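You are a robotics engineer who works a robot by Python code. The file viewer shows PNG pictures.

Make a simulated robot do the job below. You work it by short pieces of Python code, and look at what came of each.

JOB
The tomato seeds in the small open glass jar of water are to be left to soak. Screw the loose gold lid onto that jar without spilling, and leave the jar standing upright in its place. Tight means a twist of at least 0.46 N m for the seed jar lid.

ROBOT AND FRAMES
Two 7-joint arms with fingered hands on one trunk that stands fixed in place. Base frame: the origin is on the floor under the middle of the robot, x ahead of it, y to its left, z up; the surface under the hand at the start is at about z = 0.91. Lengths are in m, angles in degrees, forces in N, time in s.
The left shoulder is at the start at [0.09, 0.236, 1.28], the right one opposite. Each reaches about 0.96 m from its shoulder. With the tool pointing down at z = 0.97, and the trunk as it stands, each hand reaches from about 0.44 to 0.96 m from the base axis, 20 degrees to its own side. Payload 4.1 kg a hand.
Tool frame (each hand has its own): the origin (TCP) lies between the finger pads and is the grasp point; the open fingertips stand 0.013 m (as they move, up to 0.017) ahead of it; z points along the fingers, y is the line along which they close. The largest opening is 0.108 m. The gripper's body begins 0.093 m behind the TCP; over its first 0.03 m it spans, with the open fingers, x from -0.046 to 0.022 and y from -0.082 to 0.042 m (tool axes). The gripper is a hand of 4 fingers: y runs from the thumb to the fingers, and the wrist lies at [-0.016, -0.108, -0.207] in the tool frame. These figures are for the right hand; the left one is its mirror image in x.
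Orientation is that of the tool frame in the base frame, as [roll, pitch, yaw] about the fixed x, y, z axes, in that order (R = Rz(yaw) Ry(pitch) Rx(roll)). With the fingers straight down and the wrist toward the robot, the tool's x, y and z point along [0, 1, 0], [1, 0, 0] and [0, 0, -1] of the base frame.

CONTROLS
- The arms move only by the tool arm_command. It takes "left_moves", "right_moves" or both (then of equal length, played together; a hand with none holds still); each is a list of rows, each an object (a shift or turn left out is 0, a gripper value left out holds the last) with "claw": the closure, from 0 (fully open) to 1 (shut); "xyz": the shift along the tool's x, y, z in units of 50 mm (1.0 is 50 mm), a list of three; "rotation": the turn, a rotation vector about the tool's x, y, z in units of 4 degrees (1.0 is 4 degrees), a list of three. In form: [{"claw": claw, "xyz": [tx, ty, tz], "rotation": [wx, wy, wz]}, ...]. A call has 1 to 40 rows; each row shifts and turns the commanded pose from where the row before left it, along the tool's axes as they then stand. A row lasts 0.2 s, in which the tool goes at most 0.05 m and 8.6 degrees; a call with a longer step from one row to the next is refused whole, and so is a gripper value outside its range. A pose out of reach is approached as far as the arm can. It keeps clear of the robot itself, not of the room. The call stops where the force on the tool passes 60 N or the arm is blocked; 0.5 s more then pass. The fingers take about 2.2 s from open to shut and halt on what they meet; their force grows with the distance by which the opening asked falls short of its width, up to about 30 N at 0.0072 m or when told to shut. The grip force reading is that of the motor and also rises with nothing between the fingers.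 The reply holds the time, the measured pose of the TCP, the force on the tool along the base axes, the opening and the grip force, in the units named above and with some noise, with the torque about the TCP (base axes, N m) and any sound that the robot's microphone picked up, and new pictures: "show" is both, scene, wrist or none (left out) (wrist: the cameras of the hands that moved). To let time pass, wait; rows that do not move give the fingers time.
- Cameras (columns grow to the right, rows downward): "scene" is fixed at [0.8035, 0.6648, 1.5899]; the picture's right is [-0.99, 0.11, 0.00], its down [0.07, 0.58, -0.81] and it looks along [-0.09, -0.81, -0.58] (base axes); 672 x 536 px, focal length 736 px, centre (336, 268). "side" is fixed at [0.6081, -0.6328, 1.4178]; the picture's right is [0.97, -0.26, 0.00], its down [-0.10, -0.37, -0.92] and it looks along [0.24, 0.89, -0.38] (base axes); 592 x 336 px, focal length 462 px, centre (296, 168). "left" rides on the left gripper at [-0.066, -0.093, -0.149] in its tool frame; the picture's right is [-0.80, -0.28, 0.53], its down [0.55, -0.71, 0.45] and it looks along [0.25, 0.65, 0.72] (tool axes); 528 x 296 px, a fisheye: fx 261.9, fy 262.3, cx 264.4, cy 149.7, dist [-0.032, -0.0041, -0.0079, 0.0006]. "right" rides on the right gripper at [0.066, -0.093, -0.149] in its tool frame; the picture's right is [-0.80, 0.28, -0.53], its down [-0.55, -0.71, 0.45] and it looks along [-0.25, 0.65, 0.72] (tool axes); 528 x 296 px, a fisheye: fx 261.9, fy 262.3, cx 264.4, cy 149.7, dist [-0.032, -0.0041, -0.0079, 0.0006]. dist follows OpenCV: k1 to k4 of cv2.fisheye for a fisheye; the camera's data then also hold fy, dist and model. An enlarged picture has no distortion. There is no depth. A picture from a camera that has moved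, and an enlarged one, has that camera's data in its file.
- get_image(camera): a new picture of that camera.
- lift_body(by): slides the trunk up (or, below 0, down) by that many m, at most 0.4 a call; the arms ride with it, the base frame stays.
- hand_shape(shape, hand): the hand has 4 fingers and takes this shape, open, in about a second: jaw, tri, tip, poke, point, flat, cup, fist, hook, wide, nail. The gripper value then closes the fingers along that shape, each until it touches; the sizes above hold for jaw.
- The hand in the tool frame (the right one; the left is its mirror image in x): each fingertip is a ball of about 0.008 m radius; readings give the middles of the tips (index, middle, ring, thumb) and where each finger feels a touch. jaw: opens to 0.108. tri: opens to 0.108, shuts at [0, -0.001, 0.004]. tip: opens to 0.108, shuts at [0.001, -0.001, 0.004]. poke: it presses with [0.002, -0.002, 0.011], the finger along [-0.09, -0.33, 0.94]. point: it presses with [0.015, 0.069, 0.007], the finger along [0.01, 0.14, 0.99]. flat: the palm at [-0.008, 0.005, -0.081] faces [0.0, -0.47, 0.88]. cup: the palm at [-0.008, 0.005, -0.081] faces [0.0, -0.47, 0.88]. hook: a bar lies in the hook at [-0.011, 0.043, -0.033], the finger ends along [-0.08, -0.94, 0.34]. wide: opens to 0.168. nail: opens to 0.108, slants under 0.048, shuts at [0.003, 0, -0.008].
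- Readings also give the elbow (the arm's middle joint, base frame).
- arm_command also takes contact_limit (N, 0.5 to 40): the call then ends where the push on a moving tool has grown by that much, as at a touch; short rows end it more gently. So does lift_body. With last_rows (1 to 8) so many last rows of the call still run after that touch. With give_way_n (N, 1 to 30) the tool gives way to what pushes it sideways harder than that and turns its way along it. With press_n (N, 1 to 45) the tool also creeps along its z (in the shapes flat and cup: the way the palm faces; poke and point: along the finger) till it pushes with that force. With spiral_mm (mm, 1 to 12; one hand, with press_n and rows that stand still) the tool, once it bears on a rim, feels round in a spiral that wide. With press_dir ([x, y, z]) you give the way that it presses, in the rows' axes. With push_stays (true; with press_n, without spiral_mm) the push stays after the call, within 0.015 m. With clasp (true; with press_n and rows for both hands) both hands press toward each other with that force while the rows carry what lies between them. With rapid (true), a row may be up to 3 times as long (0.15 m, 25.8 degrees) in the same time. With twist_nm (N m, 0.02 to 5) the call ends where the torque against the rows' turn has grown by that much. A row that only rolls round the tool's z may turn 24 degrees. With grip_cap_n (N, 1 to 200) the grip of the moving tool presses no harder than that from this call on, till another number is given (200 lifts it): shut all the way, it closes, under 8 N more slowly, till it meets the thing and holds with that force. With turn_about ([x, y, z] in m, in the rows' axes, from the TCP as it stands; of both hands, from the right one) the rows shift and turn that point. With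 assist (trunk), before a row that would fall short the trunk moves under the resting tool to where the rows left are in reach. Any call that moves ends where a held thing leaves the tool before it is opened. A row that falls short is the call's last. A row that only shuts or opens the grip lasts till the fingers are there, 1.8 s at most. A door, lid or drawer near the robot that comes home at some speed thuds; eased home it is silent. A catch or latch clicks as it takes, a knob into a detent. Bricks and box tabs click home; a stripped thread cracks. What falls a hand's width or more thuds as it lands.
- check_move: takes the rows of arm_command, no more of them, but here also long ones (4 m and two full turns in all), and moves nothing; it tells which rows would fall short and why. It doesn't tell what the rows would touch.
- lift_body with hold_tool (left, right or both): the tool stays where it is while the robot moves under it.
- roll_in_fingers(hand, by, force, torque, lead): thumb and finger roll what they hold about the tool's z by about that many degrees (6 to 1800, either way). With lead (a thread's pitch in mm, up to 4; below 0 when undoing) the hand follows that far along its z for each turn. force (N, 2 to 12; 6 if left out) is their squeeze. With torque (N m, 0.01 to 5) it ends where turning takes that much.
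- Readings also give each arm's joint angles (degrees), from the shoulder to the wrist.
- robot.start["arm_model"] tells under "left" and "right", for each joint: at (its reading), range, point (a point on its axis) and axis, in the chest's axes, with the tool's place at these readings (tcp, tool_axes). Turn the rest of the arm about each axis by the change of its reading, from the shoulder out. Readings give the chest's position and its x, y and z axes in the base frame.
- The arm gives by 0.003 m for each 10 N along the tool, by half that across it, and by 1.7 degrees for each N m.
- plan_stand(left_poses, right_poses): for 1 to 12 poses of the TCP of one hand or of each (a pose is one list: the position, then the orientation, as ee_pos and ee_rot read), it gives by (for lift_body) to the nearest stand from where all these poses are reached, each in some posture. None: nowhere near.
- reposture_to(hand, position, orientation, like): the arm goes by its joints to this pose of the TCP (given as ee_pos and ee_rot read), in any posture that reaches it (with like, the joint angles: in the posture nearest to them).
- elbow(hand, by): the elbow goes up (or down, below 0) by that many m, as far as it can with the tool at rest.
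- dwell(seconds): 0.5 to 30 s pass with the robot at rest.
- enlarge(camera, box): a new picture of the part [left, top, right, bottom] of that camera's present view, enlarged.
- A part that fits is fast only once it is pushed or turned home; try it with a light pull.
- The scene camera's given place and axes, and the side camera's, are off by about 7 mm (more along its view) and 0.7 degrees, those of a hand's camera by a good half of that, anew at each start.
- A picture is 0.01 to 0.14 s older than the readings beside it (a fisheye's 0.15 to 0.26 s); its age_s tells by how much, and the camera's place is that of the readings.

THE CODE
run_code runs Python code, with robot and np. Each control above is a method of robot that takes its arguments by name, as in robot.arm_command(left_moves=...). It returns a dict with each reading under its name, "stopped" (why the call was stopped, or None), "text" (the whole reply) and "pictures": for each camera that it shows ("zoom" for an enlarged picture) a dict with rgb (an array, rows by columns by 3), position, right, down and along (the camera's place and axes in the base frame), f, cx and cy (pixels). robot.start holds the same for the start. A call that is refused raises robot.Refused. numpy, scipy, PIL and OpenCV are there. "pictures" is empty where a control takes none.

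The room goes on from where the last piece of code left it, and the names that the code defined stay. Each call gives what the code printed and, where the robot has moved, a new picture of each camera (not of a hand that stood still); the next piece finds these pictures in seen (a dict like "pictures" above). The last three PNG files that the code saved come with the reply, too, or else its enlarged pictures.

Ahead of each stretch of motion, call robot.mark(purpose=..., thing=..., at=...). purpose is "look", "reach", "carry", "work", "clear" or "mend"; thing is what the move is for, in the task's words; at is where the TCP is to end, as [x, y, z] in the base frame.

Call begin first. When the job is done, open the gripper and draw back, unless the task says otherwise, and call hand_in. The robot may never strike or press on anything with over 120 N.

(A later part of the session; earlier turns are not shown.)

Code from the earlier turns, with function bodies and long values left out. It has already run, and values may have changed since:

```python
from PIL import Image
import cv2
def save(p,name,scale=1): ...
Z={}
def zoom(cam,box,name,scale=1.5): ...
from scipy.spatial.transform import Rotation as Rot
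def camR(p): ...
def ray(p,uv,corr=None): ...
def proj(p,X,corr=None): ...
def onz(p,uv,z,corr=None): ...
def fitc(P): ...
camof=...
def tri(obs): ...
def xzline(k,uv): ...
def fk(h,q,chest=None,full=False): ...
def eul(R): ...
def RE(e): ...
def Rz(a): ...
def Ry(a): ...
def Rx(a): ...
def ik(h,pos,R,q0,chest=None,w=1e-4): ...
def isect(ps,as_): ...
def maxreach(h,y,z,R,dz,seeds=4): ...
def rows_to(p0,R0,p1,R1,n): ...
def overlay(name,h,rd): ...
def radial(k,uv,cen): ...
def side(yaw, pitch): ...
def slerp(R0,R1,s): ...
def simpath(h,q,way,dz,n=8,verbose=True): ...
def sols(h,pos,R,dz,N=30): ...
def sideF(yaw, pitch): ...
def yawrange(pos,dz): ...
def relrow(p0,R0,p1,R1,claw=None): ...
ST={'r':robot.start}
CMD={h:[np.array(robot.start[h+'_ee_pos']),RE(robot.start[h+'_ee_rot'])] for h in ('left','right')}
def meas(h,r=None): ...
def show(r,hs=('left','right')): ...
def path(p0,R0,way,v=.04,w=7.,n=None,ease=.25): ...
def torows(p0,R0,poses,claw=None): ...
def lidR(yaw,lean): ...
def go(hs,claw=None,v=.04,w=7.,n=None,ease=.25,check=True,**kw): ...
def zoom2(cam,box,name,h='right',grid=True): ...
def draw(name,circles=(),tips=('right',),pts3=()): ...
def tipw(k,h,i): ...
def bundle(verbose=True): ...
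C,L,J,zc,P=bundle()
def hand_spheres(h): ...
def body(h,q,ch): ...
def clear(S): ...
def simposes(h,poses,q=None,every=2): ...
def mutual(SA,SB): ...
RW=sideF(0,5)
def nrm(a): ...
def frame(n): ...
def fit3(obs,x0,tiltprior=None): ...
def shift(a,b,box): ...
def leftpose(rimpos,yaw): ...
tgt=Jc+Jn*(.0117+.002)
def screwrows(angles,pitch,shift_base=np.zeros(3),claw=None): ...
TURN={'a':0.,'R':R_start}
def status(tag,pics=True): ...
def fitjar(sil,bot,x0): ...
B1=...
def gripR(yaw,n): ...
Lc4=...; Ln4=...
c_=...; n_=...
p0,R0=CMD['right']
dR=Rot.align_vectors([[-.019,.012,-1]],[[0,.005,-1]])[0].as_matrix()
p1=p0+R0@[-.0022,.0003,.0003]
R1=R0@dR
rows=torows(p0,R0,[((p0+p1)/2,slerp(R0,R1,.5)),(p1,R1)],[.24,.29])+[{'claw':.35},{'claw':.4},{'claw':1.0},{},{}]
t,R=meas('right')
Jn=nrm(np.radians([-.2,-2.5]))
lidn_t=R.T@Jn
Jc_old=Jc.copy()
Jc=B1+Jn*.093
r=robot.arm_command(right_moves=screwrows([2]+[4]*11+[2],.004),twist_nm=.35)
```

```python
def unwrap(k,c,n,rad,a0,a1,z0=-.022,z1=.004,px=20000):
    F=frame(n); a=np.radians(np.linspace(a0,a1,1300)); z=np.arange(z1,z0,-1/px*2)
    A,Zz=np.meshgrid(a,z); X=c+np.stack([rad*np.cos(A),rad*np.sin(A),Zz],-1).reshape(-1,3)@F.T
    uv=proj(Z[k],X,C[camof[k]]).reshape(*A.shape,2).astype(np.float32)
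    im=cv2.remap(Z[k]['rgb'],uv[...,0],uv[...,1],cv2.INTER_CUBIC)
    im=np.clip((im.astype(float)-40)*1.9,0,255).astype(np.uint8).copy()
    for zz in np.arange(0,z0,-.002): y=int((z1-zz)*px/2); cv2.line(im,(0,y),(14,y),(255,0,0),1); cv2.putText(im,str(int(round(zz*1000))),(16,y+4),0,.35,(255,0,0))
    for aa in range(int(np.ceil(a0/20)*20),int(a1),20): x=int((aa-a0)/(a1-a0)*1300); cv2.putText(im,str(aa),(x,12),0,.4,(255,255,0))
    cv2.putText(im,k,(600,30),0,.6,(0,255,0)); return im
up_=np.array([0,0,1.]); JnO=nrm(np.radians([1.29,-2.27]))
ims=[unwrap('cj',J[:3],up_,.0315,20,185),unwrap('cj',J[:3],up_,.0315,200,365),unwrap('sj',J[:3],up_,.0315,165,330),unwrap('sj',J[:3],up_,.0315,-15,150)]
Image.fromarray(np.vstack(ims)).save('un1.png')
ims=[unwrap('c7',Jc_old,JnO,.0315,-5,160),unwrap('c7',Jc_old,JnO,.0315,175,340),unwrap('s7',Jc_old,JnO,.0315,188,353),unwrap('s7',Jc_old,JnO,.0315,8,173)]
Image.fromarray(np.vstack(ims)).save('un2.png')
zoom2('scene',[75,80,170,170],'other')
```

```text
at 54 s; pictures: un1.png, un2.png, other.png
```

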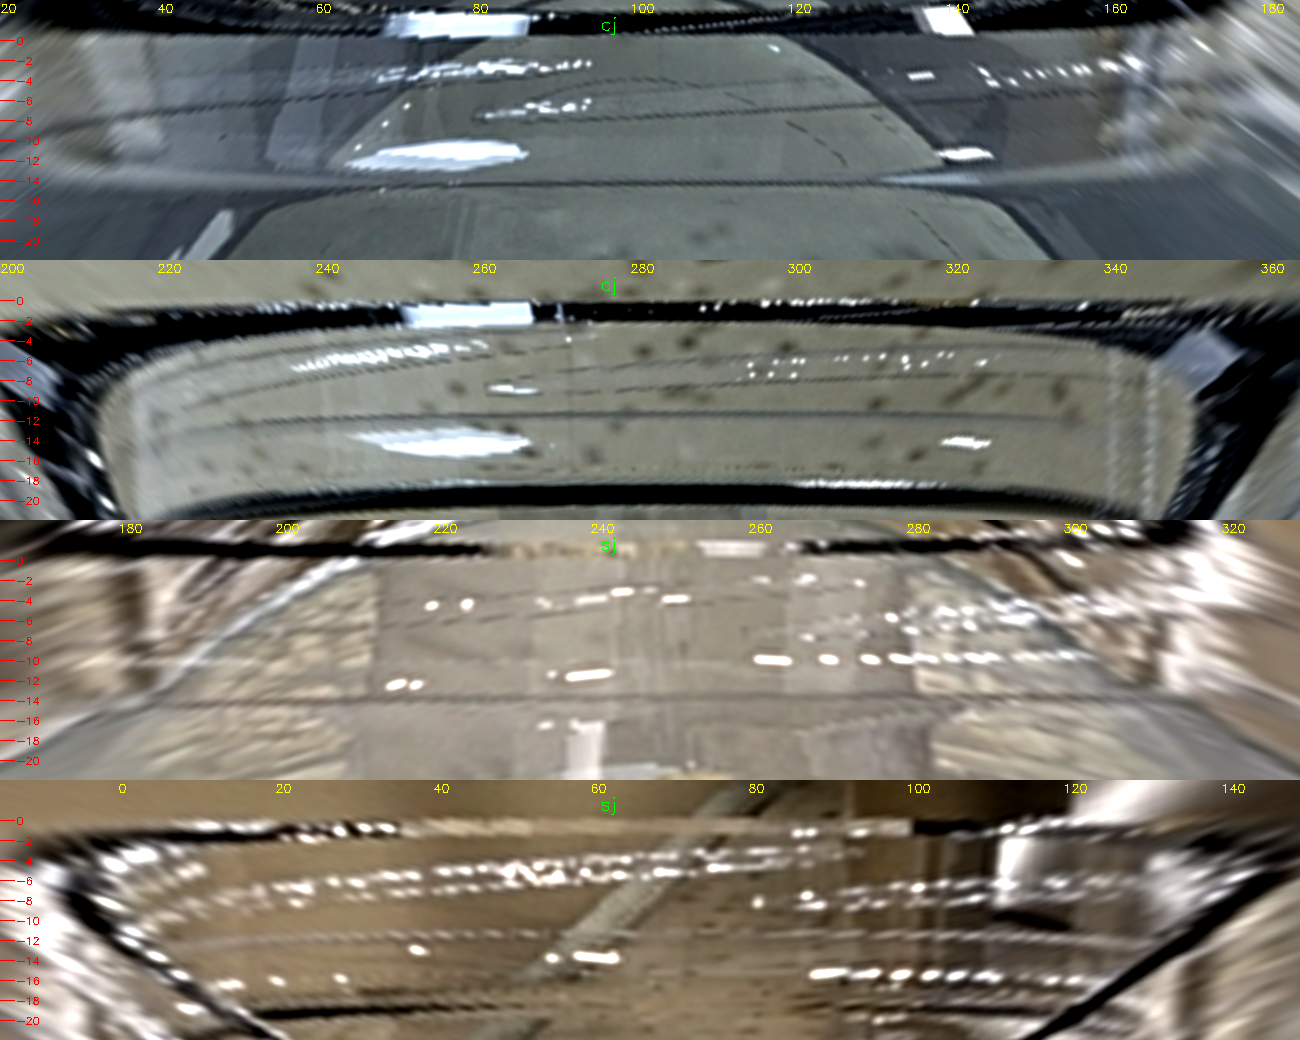

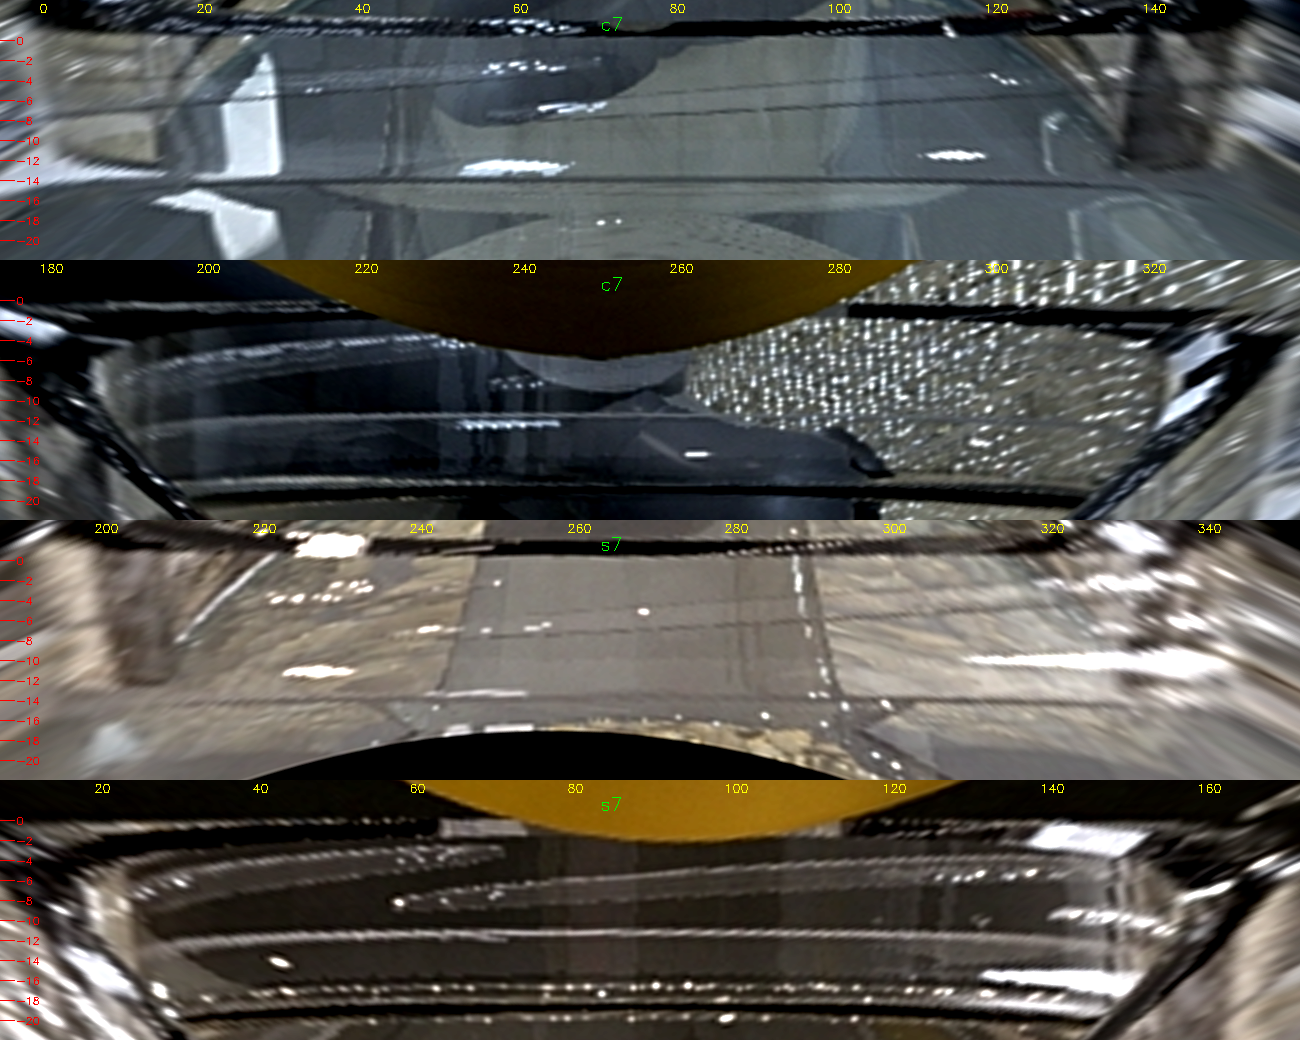

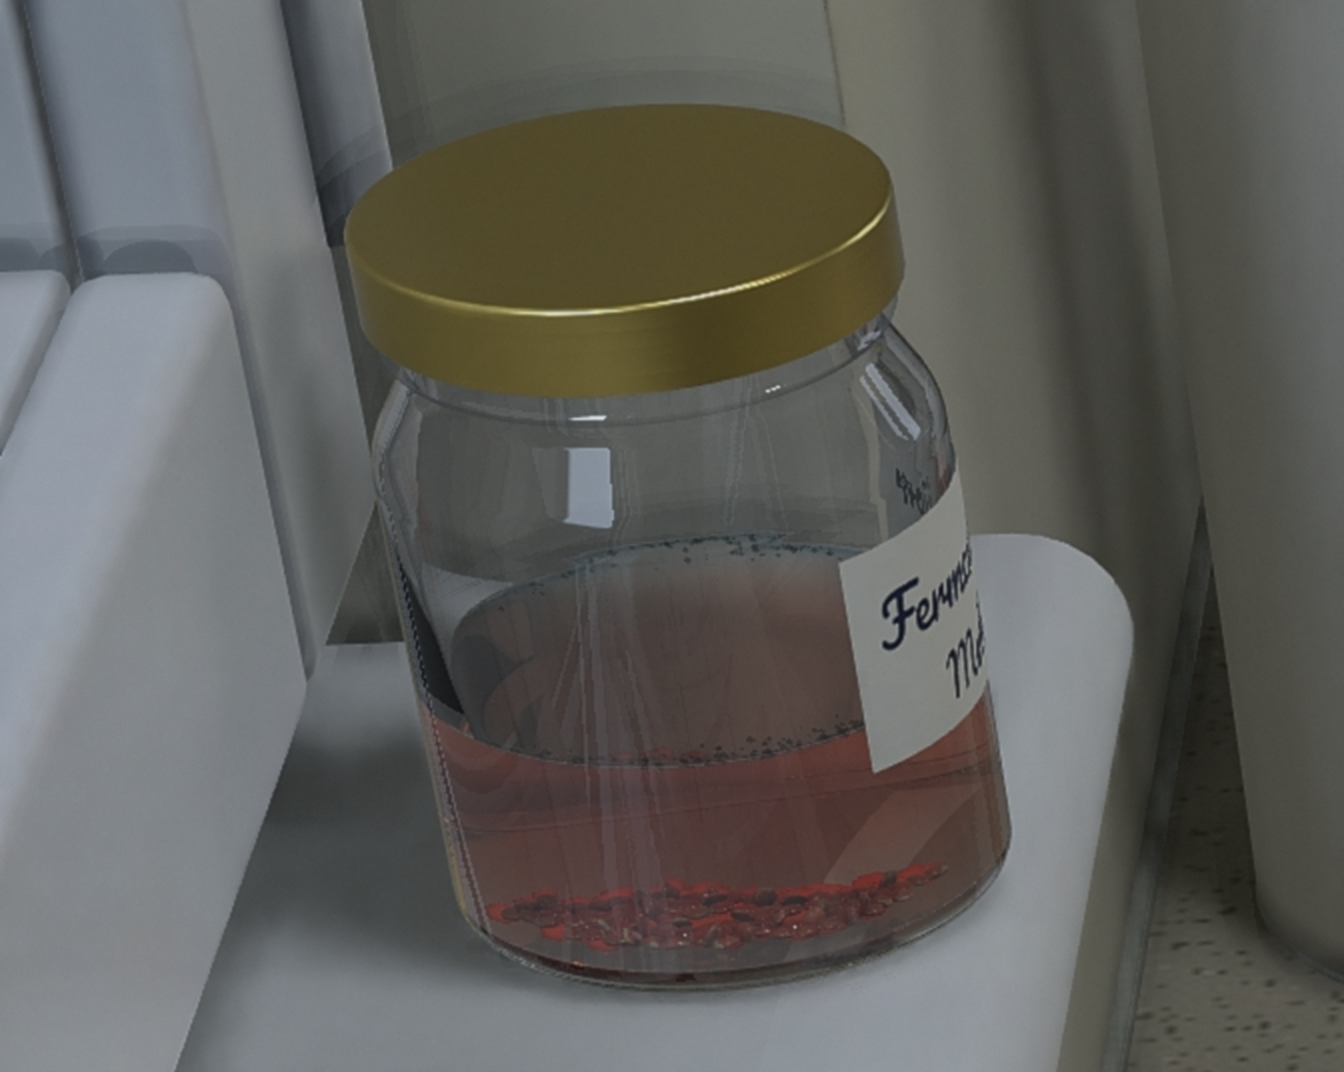

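```python
def twist(r): return float(np.array(r['right_moment'])@Jn), float(-np.array(r['left_moment'])@Jn)
log=[]
for i in range(8):
    last=twist(ST['r'])[0]
    a=5 if last<.2 else (3 if last<.45 else 2)
    r=robot.arm_command(right_moves=screwrows([a/2,a/2],.016),twist_nm=max(.2,.95-last)); ST['r']=r
    status('x',False); tw=twist(r); log.append(tw)
    print('  step',a,'stopped',r['stopped'],'F',r['right_contact_force'],'open',r['right_opening'],r['left_opening'],'Lrot',np.degrees(Rot.from_matrix(meas('left')[1]@RW.T).as_rotvec()).round(1),[k for k in r if 'sound' in k or 'hear' in k])
    if r['stopped'] or min(tw)>.62 or r['right_opening']<.052 or np.linalg.norm(r['right_contact_force'])>8: break
show(r); status('15'); print(r['text'][-400:])
```

```text
turned 97.6 lid centre [ 0.609  -0.0617  1.0785] height over rim mm 2.7 axis [ 0.  -2.6] twist R 0.37 L -0.37
  step 5 stopped None F [-0.3, -1.4, 0.7] open 0.0551 0.0568 Lrot [ 0.1  0.4 -1.8] []
turned 100.4 lid centre [ 0.6089 -0.0621  1.0787] height over rim mm 3.0 axis [-0.1 -2.7] twist R 0.51 L -0.49
  step 3 stopped None F [0.3, 1.3, -0.2] open 0.0552 0.0568 Lrot [ 0.2  0.4 -1.8] []
turned 102.7 lid centre [ 0.6089 -0.0619  1.0787] height over rim mm 2.9 axis [-0.2 -2.8] twist R 0.51 L -0.51
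  step 2 stopped None F [-0.3, 1.7, 1.1] open 0.0548 0.0568 Lrot [ 0.3  0.2 -1.7] []
turned 104.8 lid centre [ 0.6086 -0.0619  1.0781] height over rim mm 2.3 axis [-0.3 -2.7] twist R 0.5 L -0.51
  step 2 stopped None F [0.7, 2.0, 1.1] open 0.0548 0.0567 Lrot [ 0.3  0.2 -1.7] []
turned 106.4 lid centre [ 0.6086 -0.0617  1.0785] height over rim mm 2.7 axis [-0.2 -2.7] twist R 0.6 L -0.56
  step 2 stopped None F [-0.3, 1.8, 1.0] open 0.0553 0.0567 Lrot [ 0.3  0.2 -1.8] []
turned 108.2 lid centre [ 0.6086 -0.0617  1.0786] height over rim mm 2.8 axis [-0.4 -2.7] twist R 0.7 L -0.69
  step 2 stopped None F [0.8, 4.4, 0.6] open 0.0549 0.0567 Lrot [ 0.4  0.4 -1.9] []
t 59.4 stopped None chest [0.0056, -0.0008, 1.2399]
left [0.6056, -0.0601, 1.021] [-176.1, -84.6, -5.8] F [0.4, -3.6, -4.3] M [0.16, 0.06, -0.69] open 0.0567 grip 29.9
   q [47.1, 33.7, -77.7, 115.0, -35.3, -49.8, 3.0] elbow [0.3671, 0.3862, 1.0322] tips [[-0.0099, 0.04, 0.0046], [0.0095, 0.0422, 0.0038], [0.028, 0.0423, 0.0], [0.0033, -0.0414, 0.0036]]
right [0.6067, -0.0612, 1.0769] [178.5, -2.5, 100.4] F [0.8, 4.4, 0.6] M [0.0, -0.02, 0.7] open 0.0549 grip 30.6
   q [88.2, 55.4, -84.9, 128.1, 51.3, -71.2, 91.8] elbow [0.4137, -0.4364, 1.3172] tips [[0.01, 0.0391, 0.0042], [-0.0084, 0.0411, 0.0044], [-0.0273, -0.0053, -0.0707], [-0.0033, -0.0384, 0.0033]]
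    left_touch : [[-0.0091, 0.0363, 0.0045], [0.0087, 0.0367, 0.0044], [0.0263, 0.0364, 0.0014], [0.0042, -0.0363, 0.0027]]
    right_touch : [[0.0082, 0.0351, 0.0046], [-0.008, 0.0358, 0.0046], None, [-0.0031, -0.0333, 0.0029]]
    right joints allow a turn about the tool's z of : [90.0, -240.0]
turned 108.2 lid centre [ 0.6086 -0.0617  1.0786] height over rim mm 2.8 axis [-0.4 -2.7] twist R 0.7 L -0.69
jar in left cam (np.float32(2.1), np.float32(5.4), 0.82)
0.0046], [-0.008, 0.0358, 0.0046], -, [-0.0031, -0.0333, 0.0029]]
right_joint angles: [88.2, 55.4, -84.9, 128.1, 51.3, -71.2, 91.8]
right_elbow: [0.4137, -0.4364, 1.3172]
right joints allow a turn about the tool's z of: [90.0, -240.0]
trunk travel left (down, up): [-0.747, 0.193]
chest position: [0.0056, -0.0008, 1.2399]
chest axes: [[1.0, 0.0, -0.0045], [0.0, 1.0, 0.0004], [0.0045, -0.0004, 1.0]]
at 59 s; pictures: scene, right, side, l15.png, c15.png, s15.png
```

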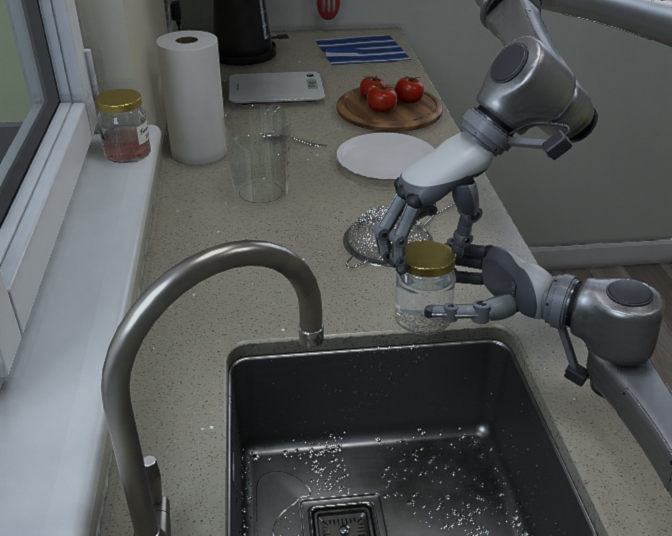

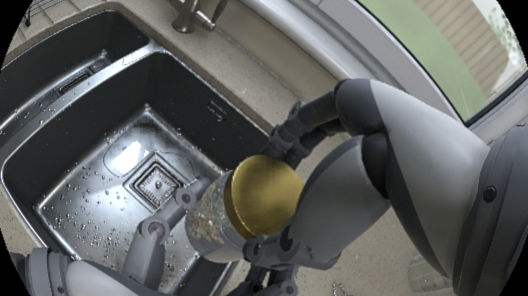

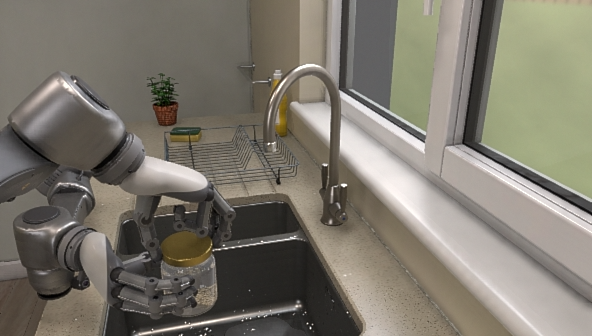

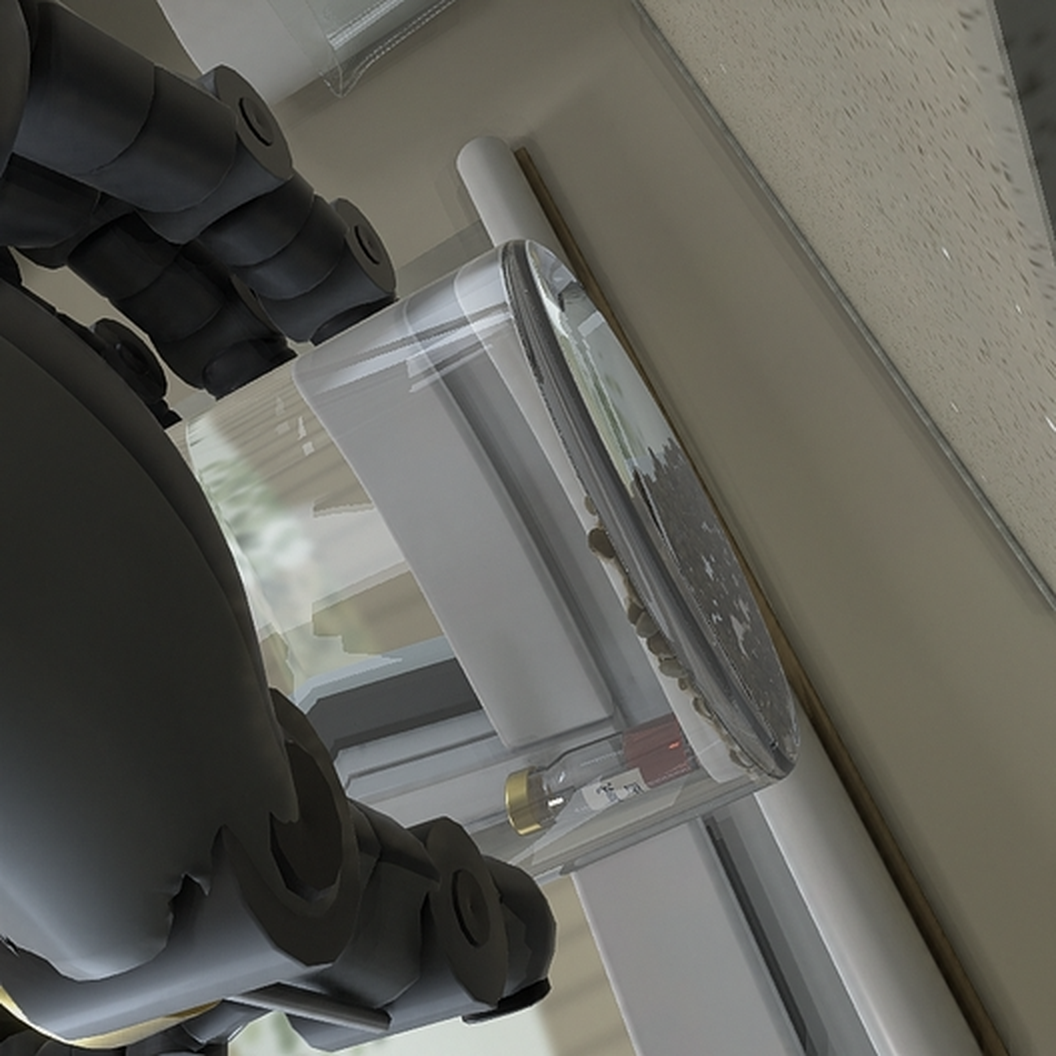

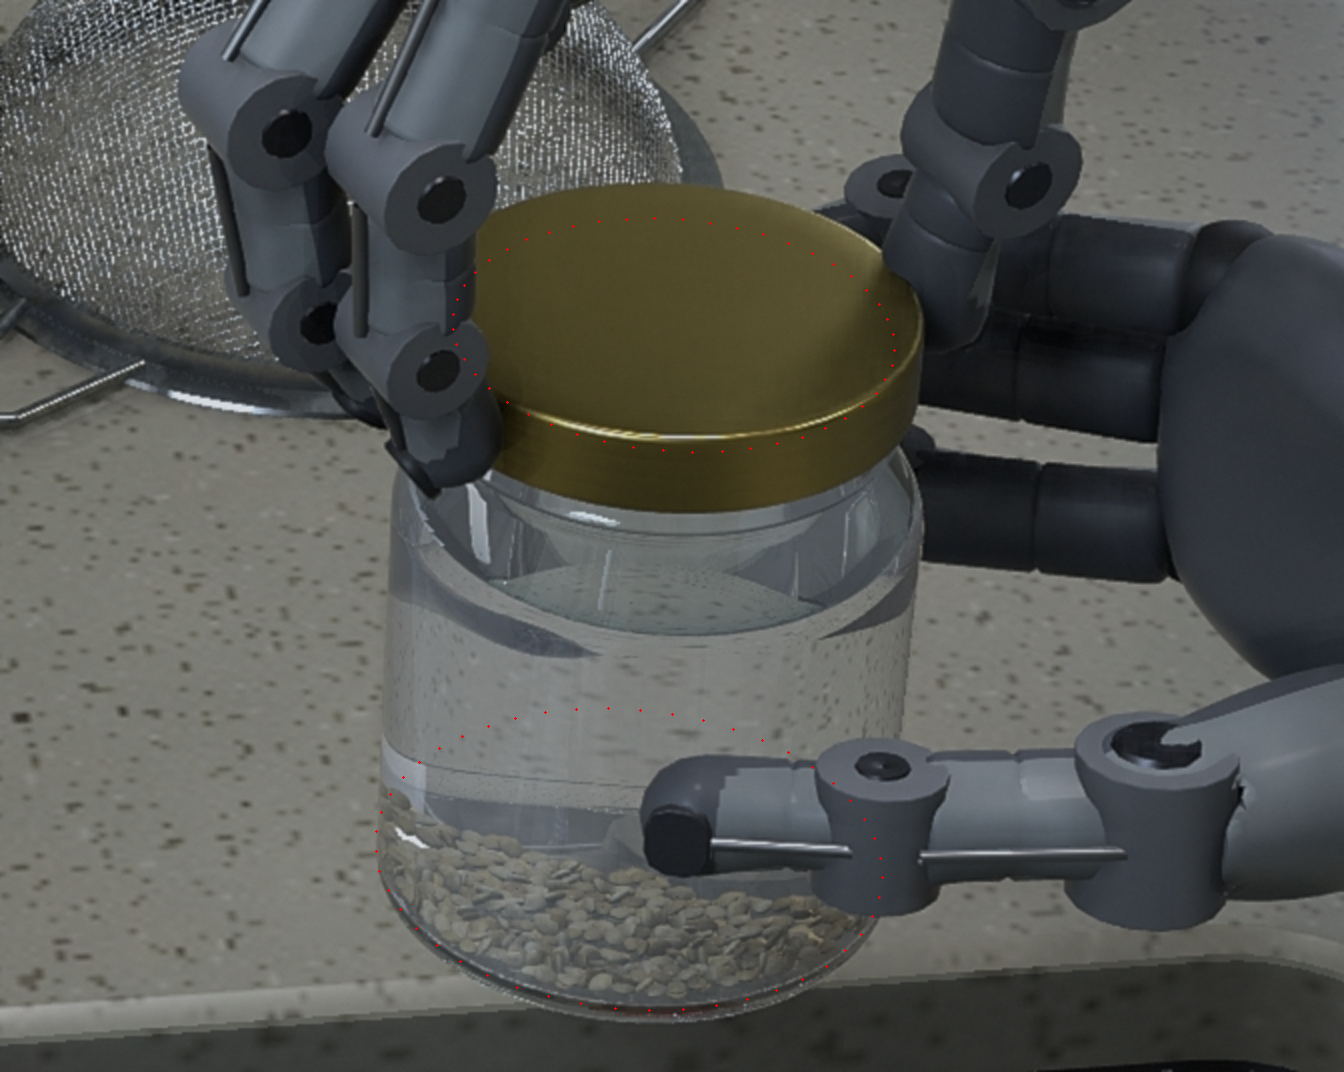

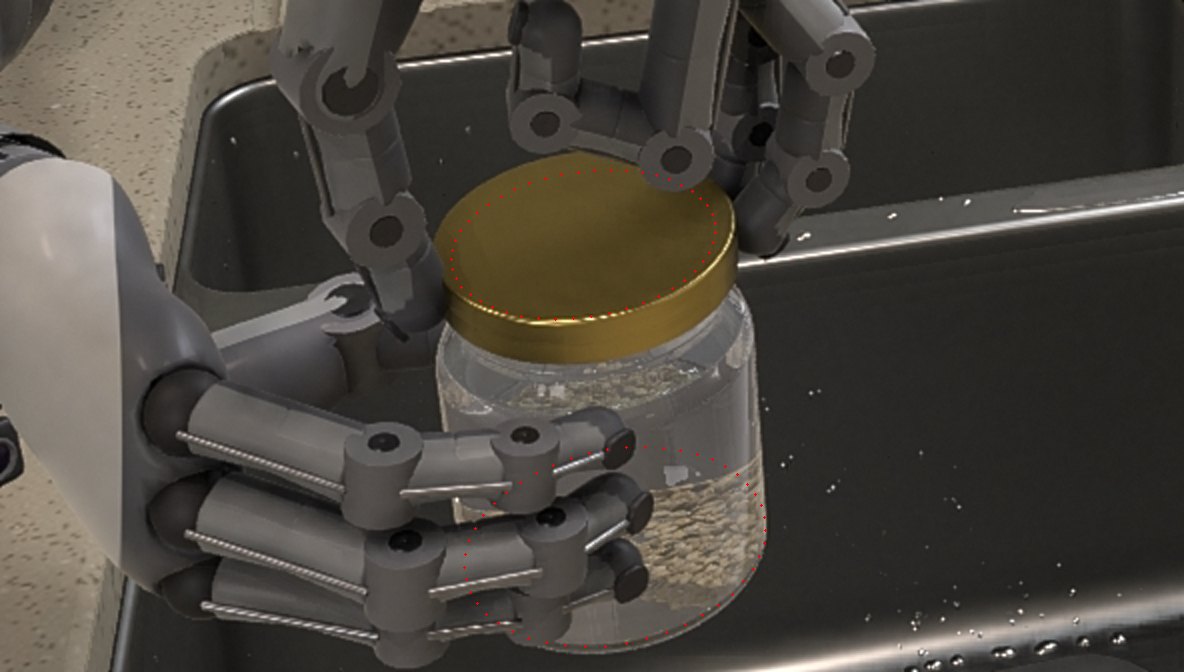

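```python
for h in ('left','right'): CMD[h]=list(meas(h))
p0,R0=CMD['right']; pe=np.array([.585,-.18,1.17]); Re=lidR(5,0)
poses=[(p0,R0)]*3+path(p0,R0,[(p0+[0,-.001,.035],R0),(pe,Re)],v=.035)
claw=[.25,.15,.1]+[.1]*3+[0.]*(len(poses)-6)
robot.mark(purpose='clear',thing='gold lid',at=[float(v) for v in pe])
r=robot.arm_command(right_moves=torows(p0,R0,poses,claw)); show(r); CMD['right']=[pe,Re]
zoom2('scene',[372,228,485,340],'c16'); zoom2('side',[135,218,240,320],'s16'); zoom2('right',[60,60,260,260],'r16')
```

```text
t 63.3 stopped None chest [0.0044, -0.0008, 1.2391]
left [0.6056, -0.0595, 1.021] [-178.5, -84.7, -2.2] F [0.4, 0.5, -4.1] M [-0.02, -0.02, 0.0] open 0.057 grip 30.1
   q [46.8, 33.1, -77.6, 115.0, -35.4, -51.3, 2.8] elbow [0.3667, 0.3835, 1.0268] tips [[-0.009, 0.0402, 0.0037], [0.0095, 0.0422, 0.0038], [0.028, 0.0423, 0.0], [0.0033, -0.0414, 0.0036]]
right [0.585, -0.181, 1.1697] [-179.8, -0.1, 93.7] F [-0.2, -0.2, 0.1] M [-0.01, -0.01, 0.0] open 0.108 grip 0.1
   q [96.0, 74.0, -80.1, 134.1, 68.9, -74.0, 82.9] elbow [0.3271, -0.5137, 1.3849] tips [[0.0095, 0.0606, 0.0036], [-0.0089, 0.0625, 0.004], [-0.0269, -0.0071, -0.0596], [-0.0071, -0.0604, 0.0018]]
    left_touch : [[-0.0092, 0.036, 0.004], [0.0096, 0.0376, 0.0034], [0.0257, 0.0371, 0.0004], [0.0042, -0.0357, 0.0027]]
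    right joints allow a turn about the tool's z of : [140.0, -230.0]
at 63 s; pictures: scene, right, side, c16.png, s16.png, r16.png
```

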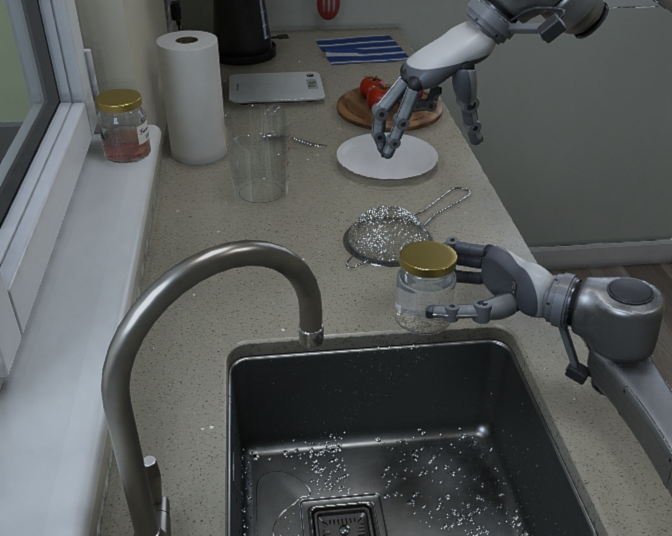

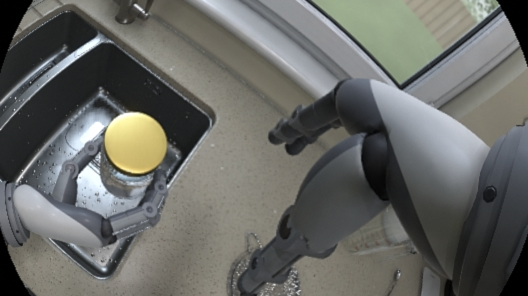

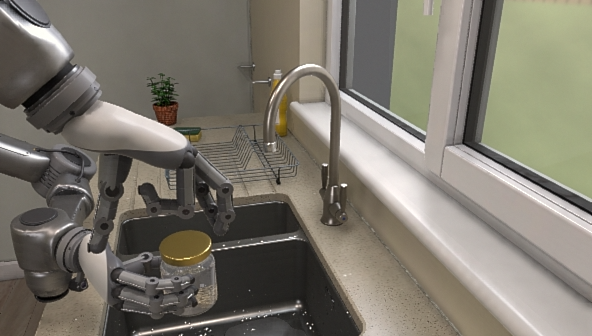

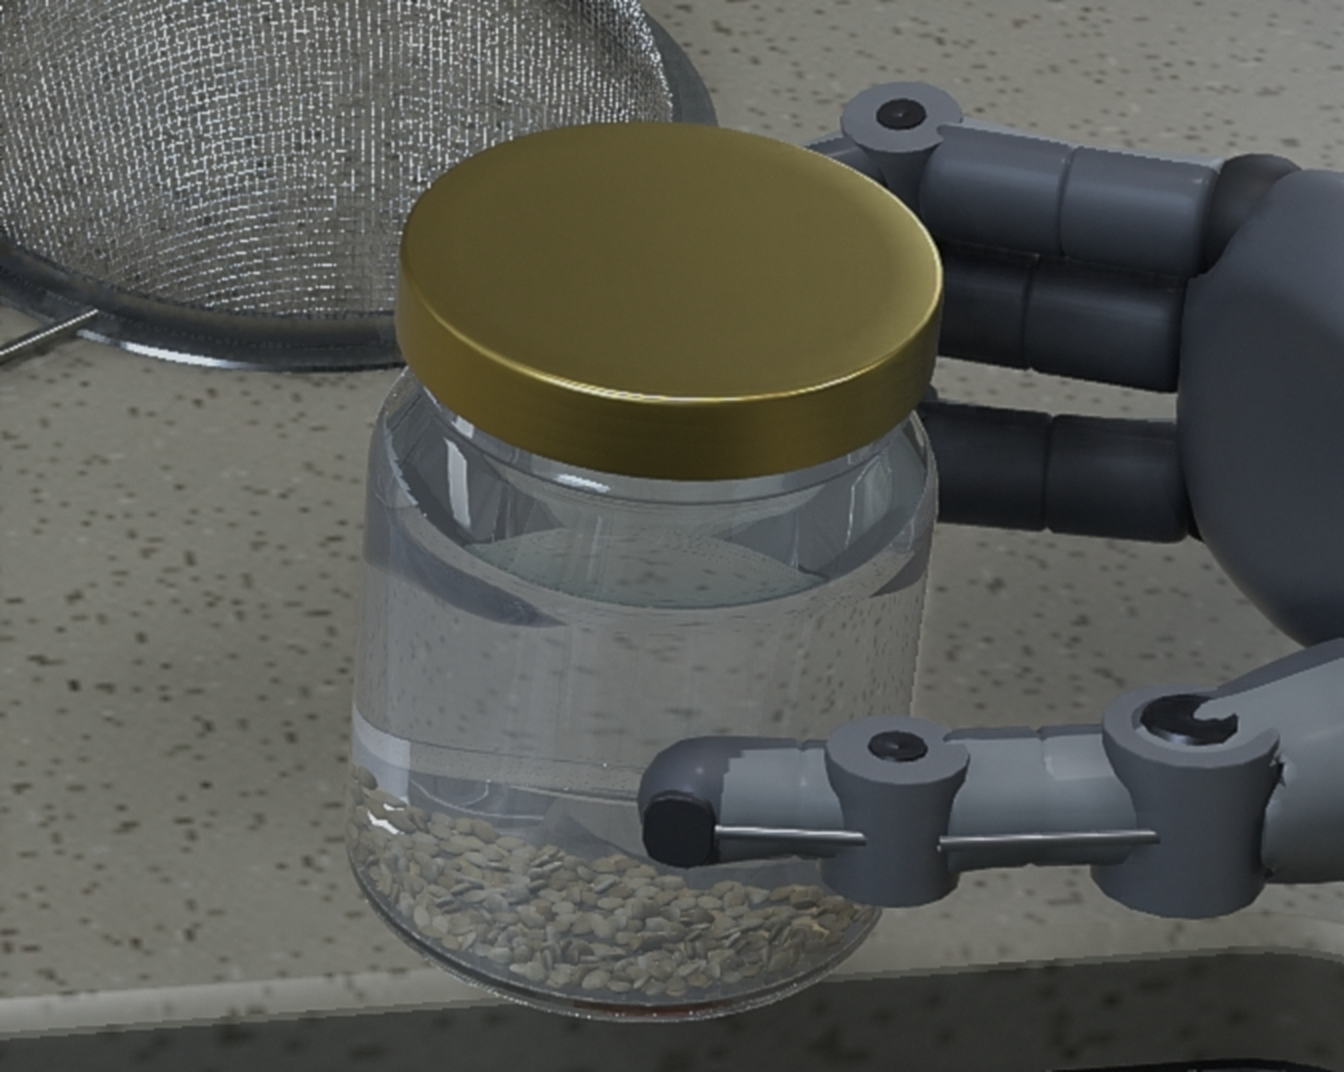

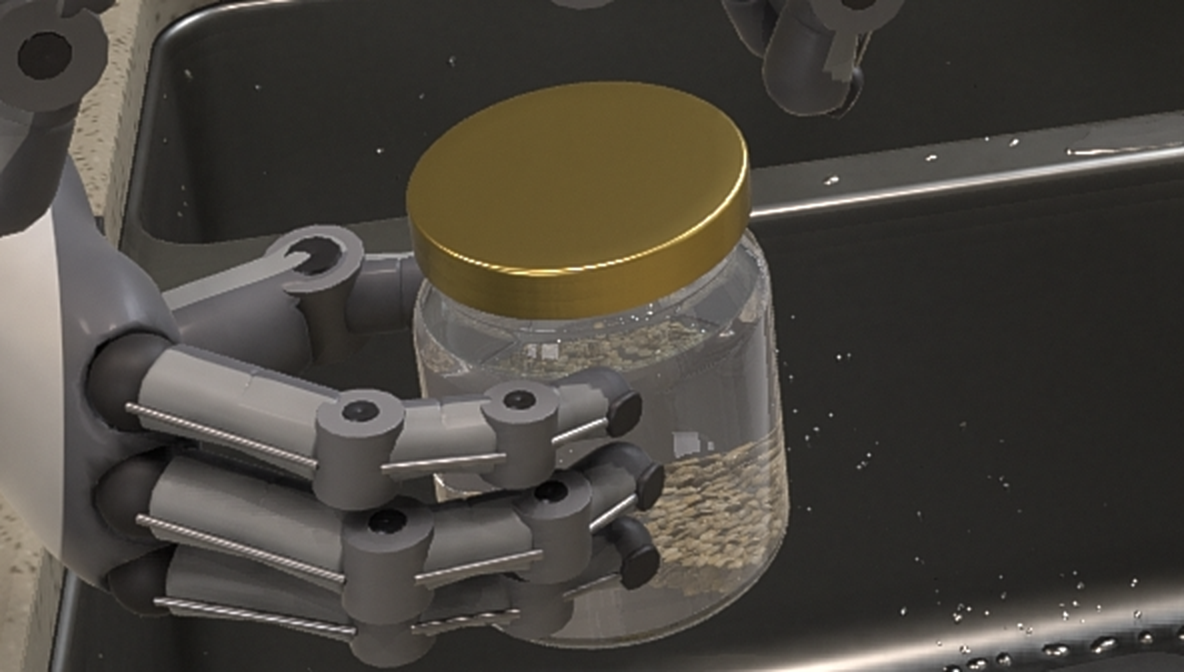

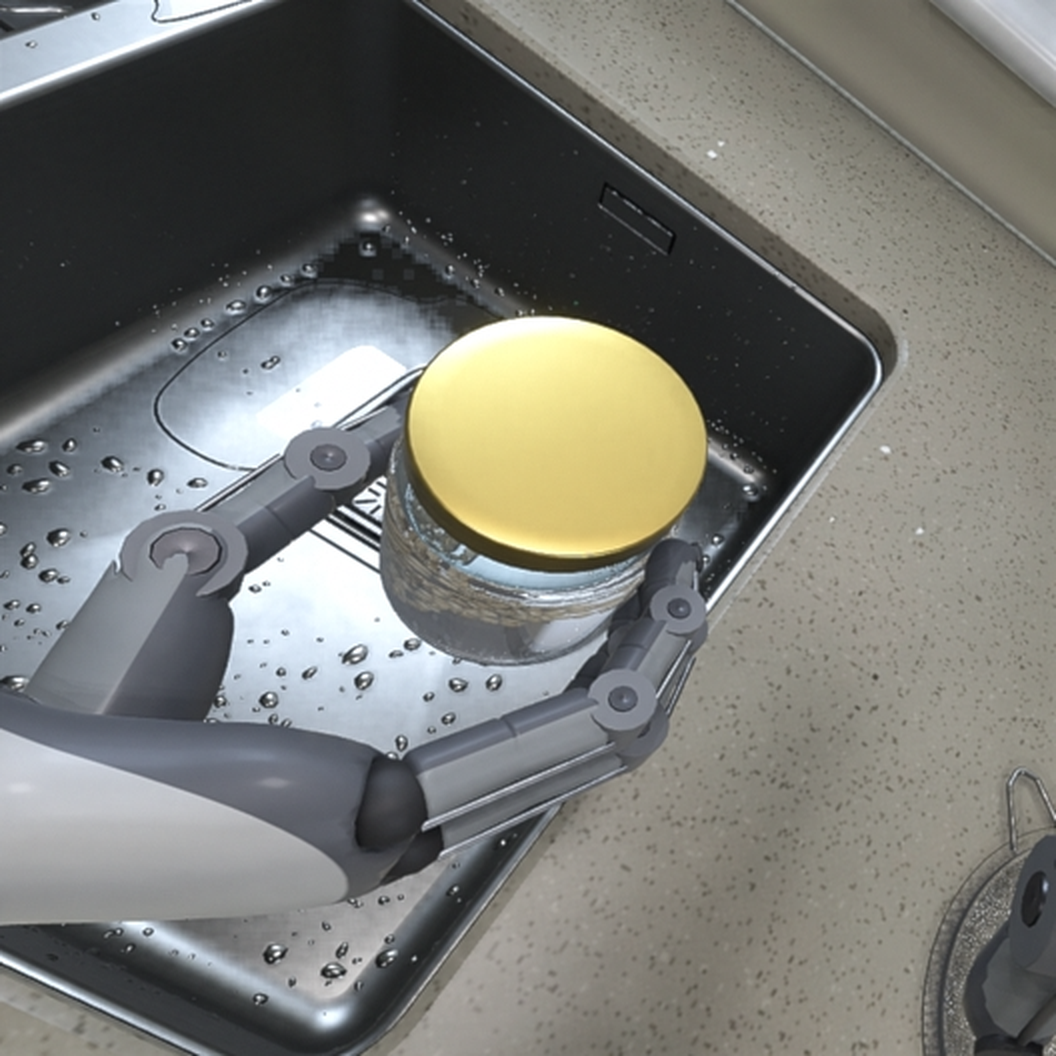

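```python
Lc5,Ln5=fit3([('c16',[(401,255),(420,197),(480,150),(560,127),(650,122),(750,132),(840,165),(910,215),(941,280),(920,335),(860,376),(780,397),(690,402),(600,394),(520,368),(445,322)],0,.0342),
('c16',[(400,345),(440,405),(510,447),(600,473),(690,480),(790,473),(870,442),(925,397)],-.0117,.0344),
('s16',[(408,200),(430,150),(490,107),(560,86),(630,82),(700,99),(740,132),(746,170),(720,215),(660,252),(590,270),(530,274),(470,262),(425,235)],0,.0342),
('s16',[(415,265),(450,300),(520,319),(590,318),(670,296),(730,253)],-.0117,.0344)],tgt)
B5,n5=fitjar([('c16',[(367,480),(360,600),(352,720),(347,820),(937,490),(926,600),(913,710)]),('s16',[(414,330),(422,385),(773,310),(782,410),(789,510)])],
  [('c16',[(362,890),(430,960),(530,1008),(640,1022),(740,1013),(830,977)]),('s16',[(520,643),(590,648),(680,630),(755,582)])],[.61,-.06,.985])
ax=(Lc5-B5)/np.linalg.norm(Lc5-B5); print('foot->lid',np.linalg.norm(Lc5-B5).round(4),np.degrees(ax[:2]).round(2),'lid normal',np.degrees(Ln5[:2]).round(2))
CMD['left']=list(meas('left')); t,R=CMD['left']
foot_t=R.T@(B5-t); ax_t=R.T@((ax+Ln5)/np.linalg.norm(ax+Ln5)); print(foot_t.round(4),ax_t.round(4))
def leftpose(foot,yaw):
    R=sideF(yaw,5); R=Rot.align_vectors([[0,0,1]],[R@ax_t])[0].as_matrix()@R
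    return np.array(foot)-R@foot_t,R
wayL=[leftpose((.735,0.0,.972),13),leftpose((.83,.05,.945),25),leftpose((.88,.077,.935),28)]
n=19
pl=path(*CMD['left'],wayL,n=n,ease=.3); ql,SL=simposes('left',pl,every=3)
qr=np.array(ST['r']['right_joint angles']); SRr=body('right',qr,np.array(ST['r']['chest position']))
mm=min(mutual(a,SRr) for a in SL); print(mm)
if mm>.02 and min(clear(s)['counter'] for s in SL)>.015 and abs(np.degrees(np.arccos(ax@Ln5)))<1.5:
    robot.mark(purpose='carry',thing='seed jar',at=[float(v) for v in leftpose((J[0],J[1],zc),28)[0].round(3)])
    r=go({'left':wayL},n=n,ease=.3)
    zoom2('scene',[140,355,290,505],'c17'); zoom2('side',[280,180,385,285],'s17'); zoom2('left',[200,90,360,260],'l17')
    print('jar in left cam',shift('l15','l17',(480,220,810,790)))
```

```text
c [ 0.6087 -0.0632  1.0789] tilt deg (n_x,n_y) [-0.49 -2.72] rms mm 0.23 sd [0.08 0.1  0.07] [0.22 0.15]
foot [ 0.6091 -0.0589  0.983 ] tilt [-0.01 -1.66] R 0.0369 rms 1.04 sd [0.17 0.67 0.16] [0.23 0.96]
foot->lid 0.096 [-0.29 -2.58] lid normal [-0.49 -2.72]
[-0.0375 -0.0005  0.007 ] [ 0.9942  0.0439 -0.0984]
0 [ 0.609 -0.058  1.021] [ 47.  33. -77. 114. -35. -50.   3.] 0.0 elb [0.37 0.38 1.03] {'tap': 0.21, 'lever': 0.342, 'counter': 0.033, 'sill': 0.345}
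3 [ 0.64  -0.044  1.02 ] [ 47.  33. -75. 110. -35. -49.   6.] 0.0 elb [0.37 0.38 1.03] {'tap': 0.185, 'lever': 0.311, 'counter': 0.034, 'sill': 0.311}
6 [ 0.696 -0.017  1.015] [ 47.  32. -71. 102. -36. -47.   9.] 0.0 elb [0.37 0.38 1.03] {'tap': 0.146, 'lever': 0.255, 'counter': 0.033, 'sill': 0.248}
9 [0.753 0.011 1.005] [ 49.  30. -69.  91. -37. -46.  13.] 0.0 elb [0.38 0.36 1.03] {'tap': 0.122, 'lever': 0.197, 'counter': 0.04, 'sill': 0.184}
12 [0.809 0.04  0.988] [ 50.  26. -67.  78. -39. -45.  17.] 0.0 elb [0.39 0.33 1.03] {'tap': 0.126, 'lever': 0.142, 'counter': 0.036, 'sill': 0.124}
15 [0.857 0.066 0.977] [ 53.  24. -65.  66. -42. -40.  23.] 0.0 elb [0.4  0.31 1.04] {'tap': 0.113, 'lever': 0.092, 'counter': 0.035, 'sill': 0.076}
18 [0.877 0.076 0.973] [ 54.  22. -65.  60. -44. -38.  26.] 0.0 elb [0.4  0.31 1.04] {'tap': 0.104, 'lever': 0.071, 'counter': 0.034, 'sill': 0.059}
0.107
t 68.4 stopped None chest [0.0066, -0.0015, 1.2399]
left [0.877, 0.0743, 0.9729] [157.2, -83.8, 49.9] F [0.0, 0.1, -3.4] M [-0.03, 0.02, 0.01] open 0.057 grip 30.1
   q [53.1, 23.1, -64.3, 62.0, -43.8, -37.7, 24.7] elbow [0.3997, 0.3141, 1.0436] tips [[-0.009, 0.0402, 0.0037], [0.0095, 0.0422, 0.0038], [0.028, 0.0423, 0.0], [0.0033, -0.0414, 0.0036]]
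    left_touch : [[-0.009, 0.0358, 0.0046], [0.0102, 0.0374, 0.0035], [0.0263, 0.0367, 0.0007], [0.0042, -0.0363, 0.0035]]
    left joints allow a turn about the tool's z of : [120.0, -70.0]
left rows 19 err mm [ 0.4 -2.2 -0.1] deg [ 0.07  0.11 -0.8 ]
jar in left cam (np.float32(2.2), np.float32(-6.4), 0.39)
at 68 s; pictures: scene, left, side, c17.png, s17.png, l17.png
```

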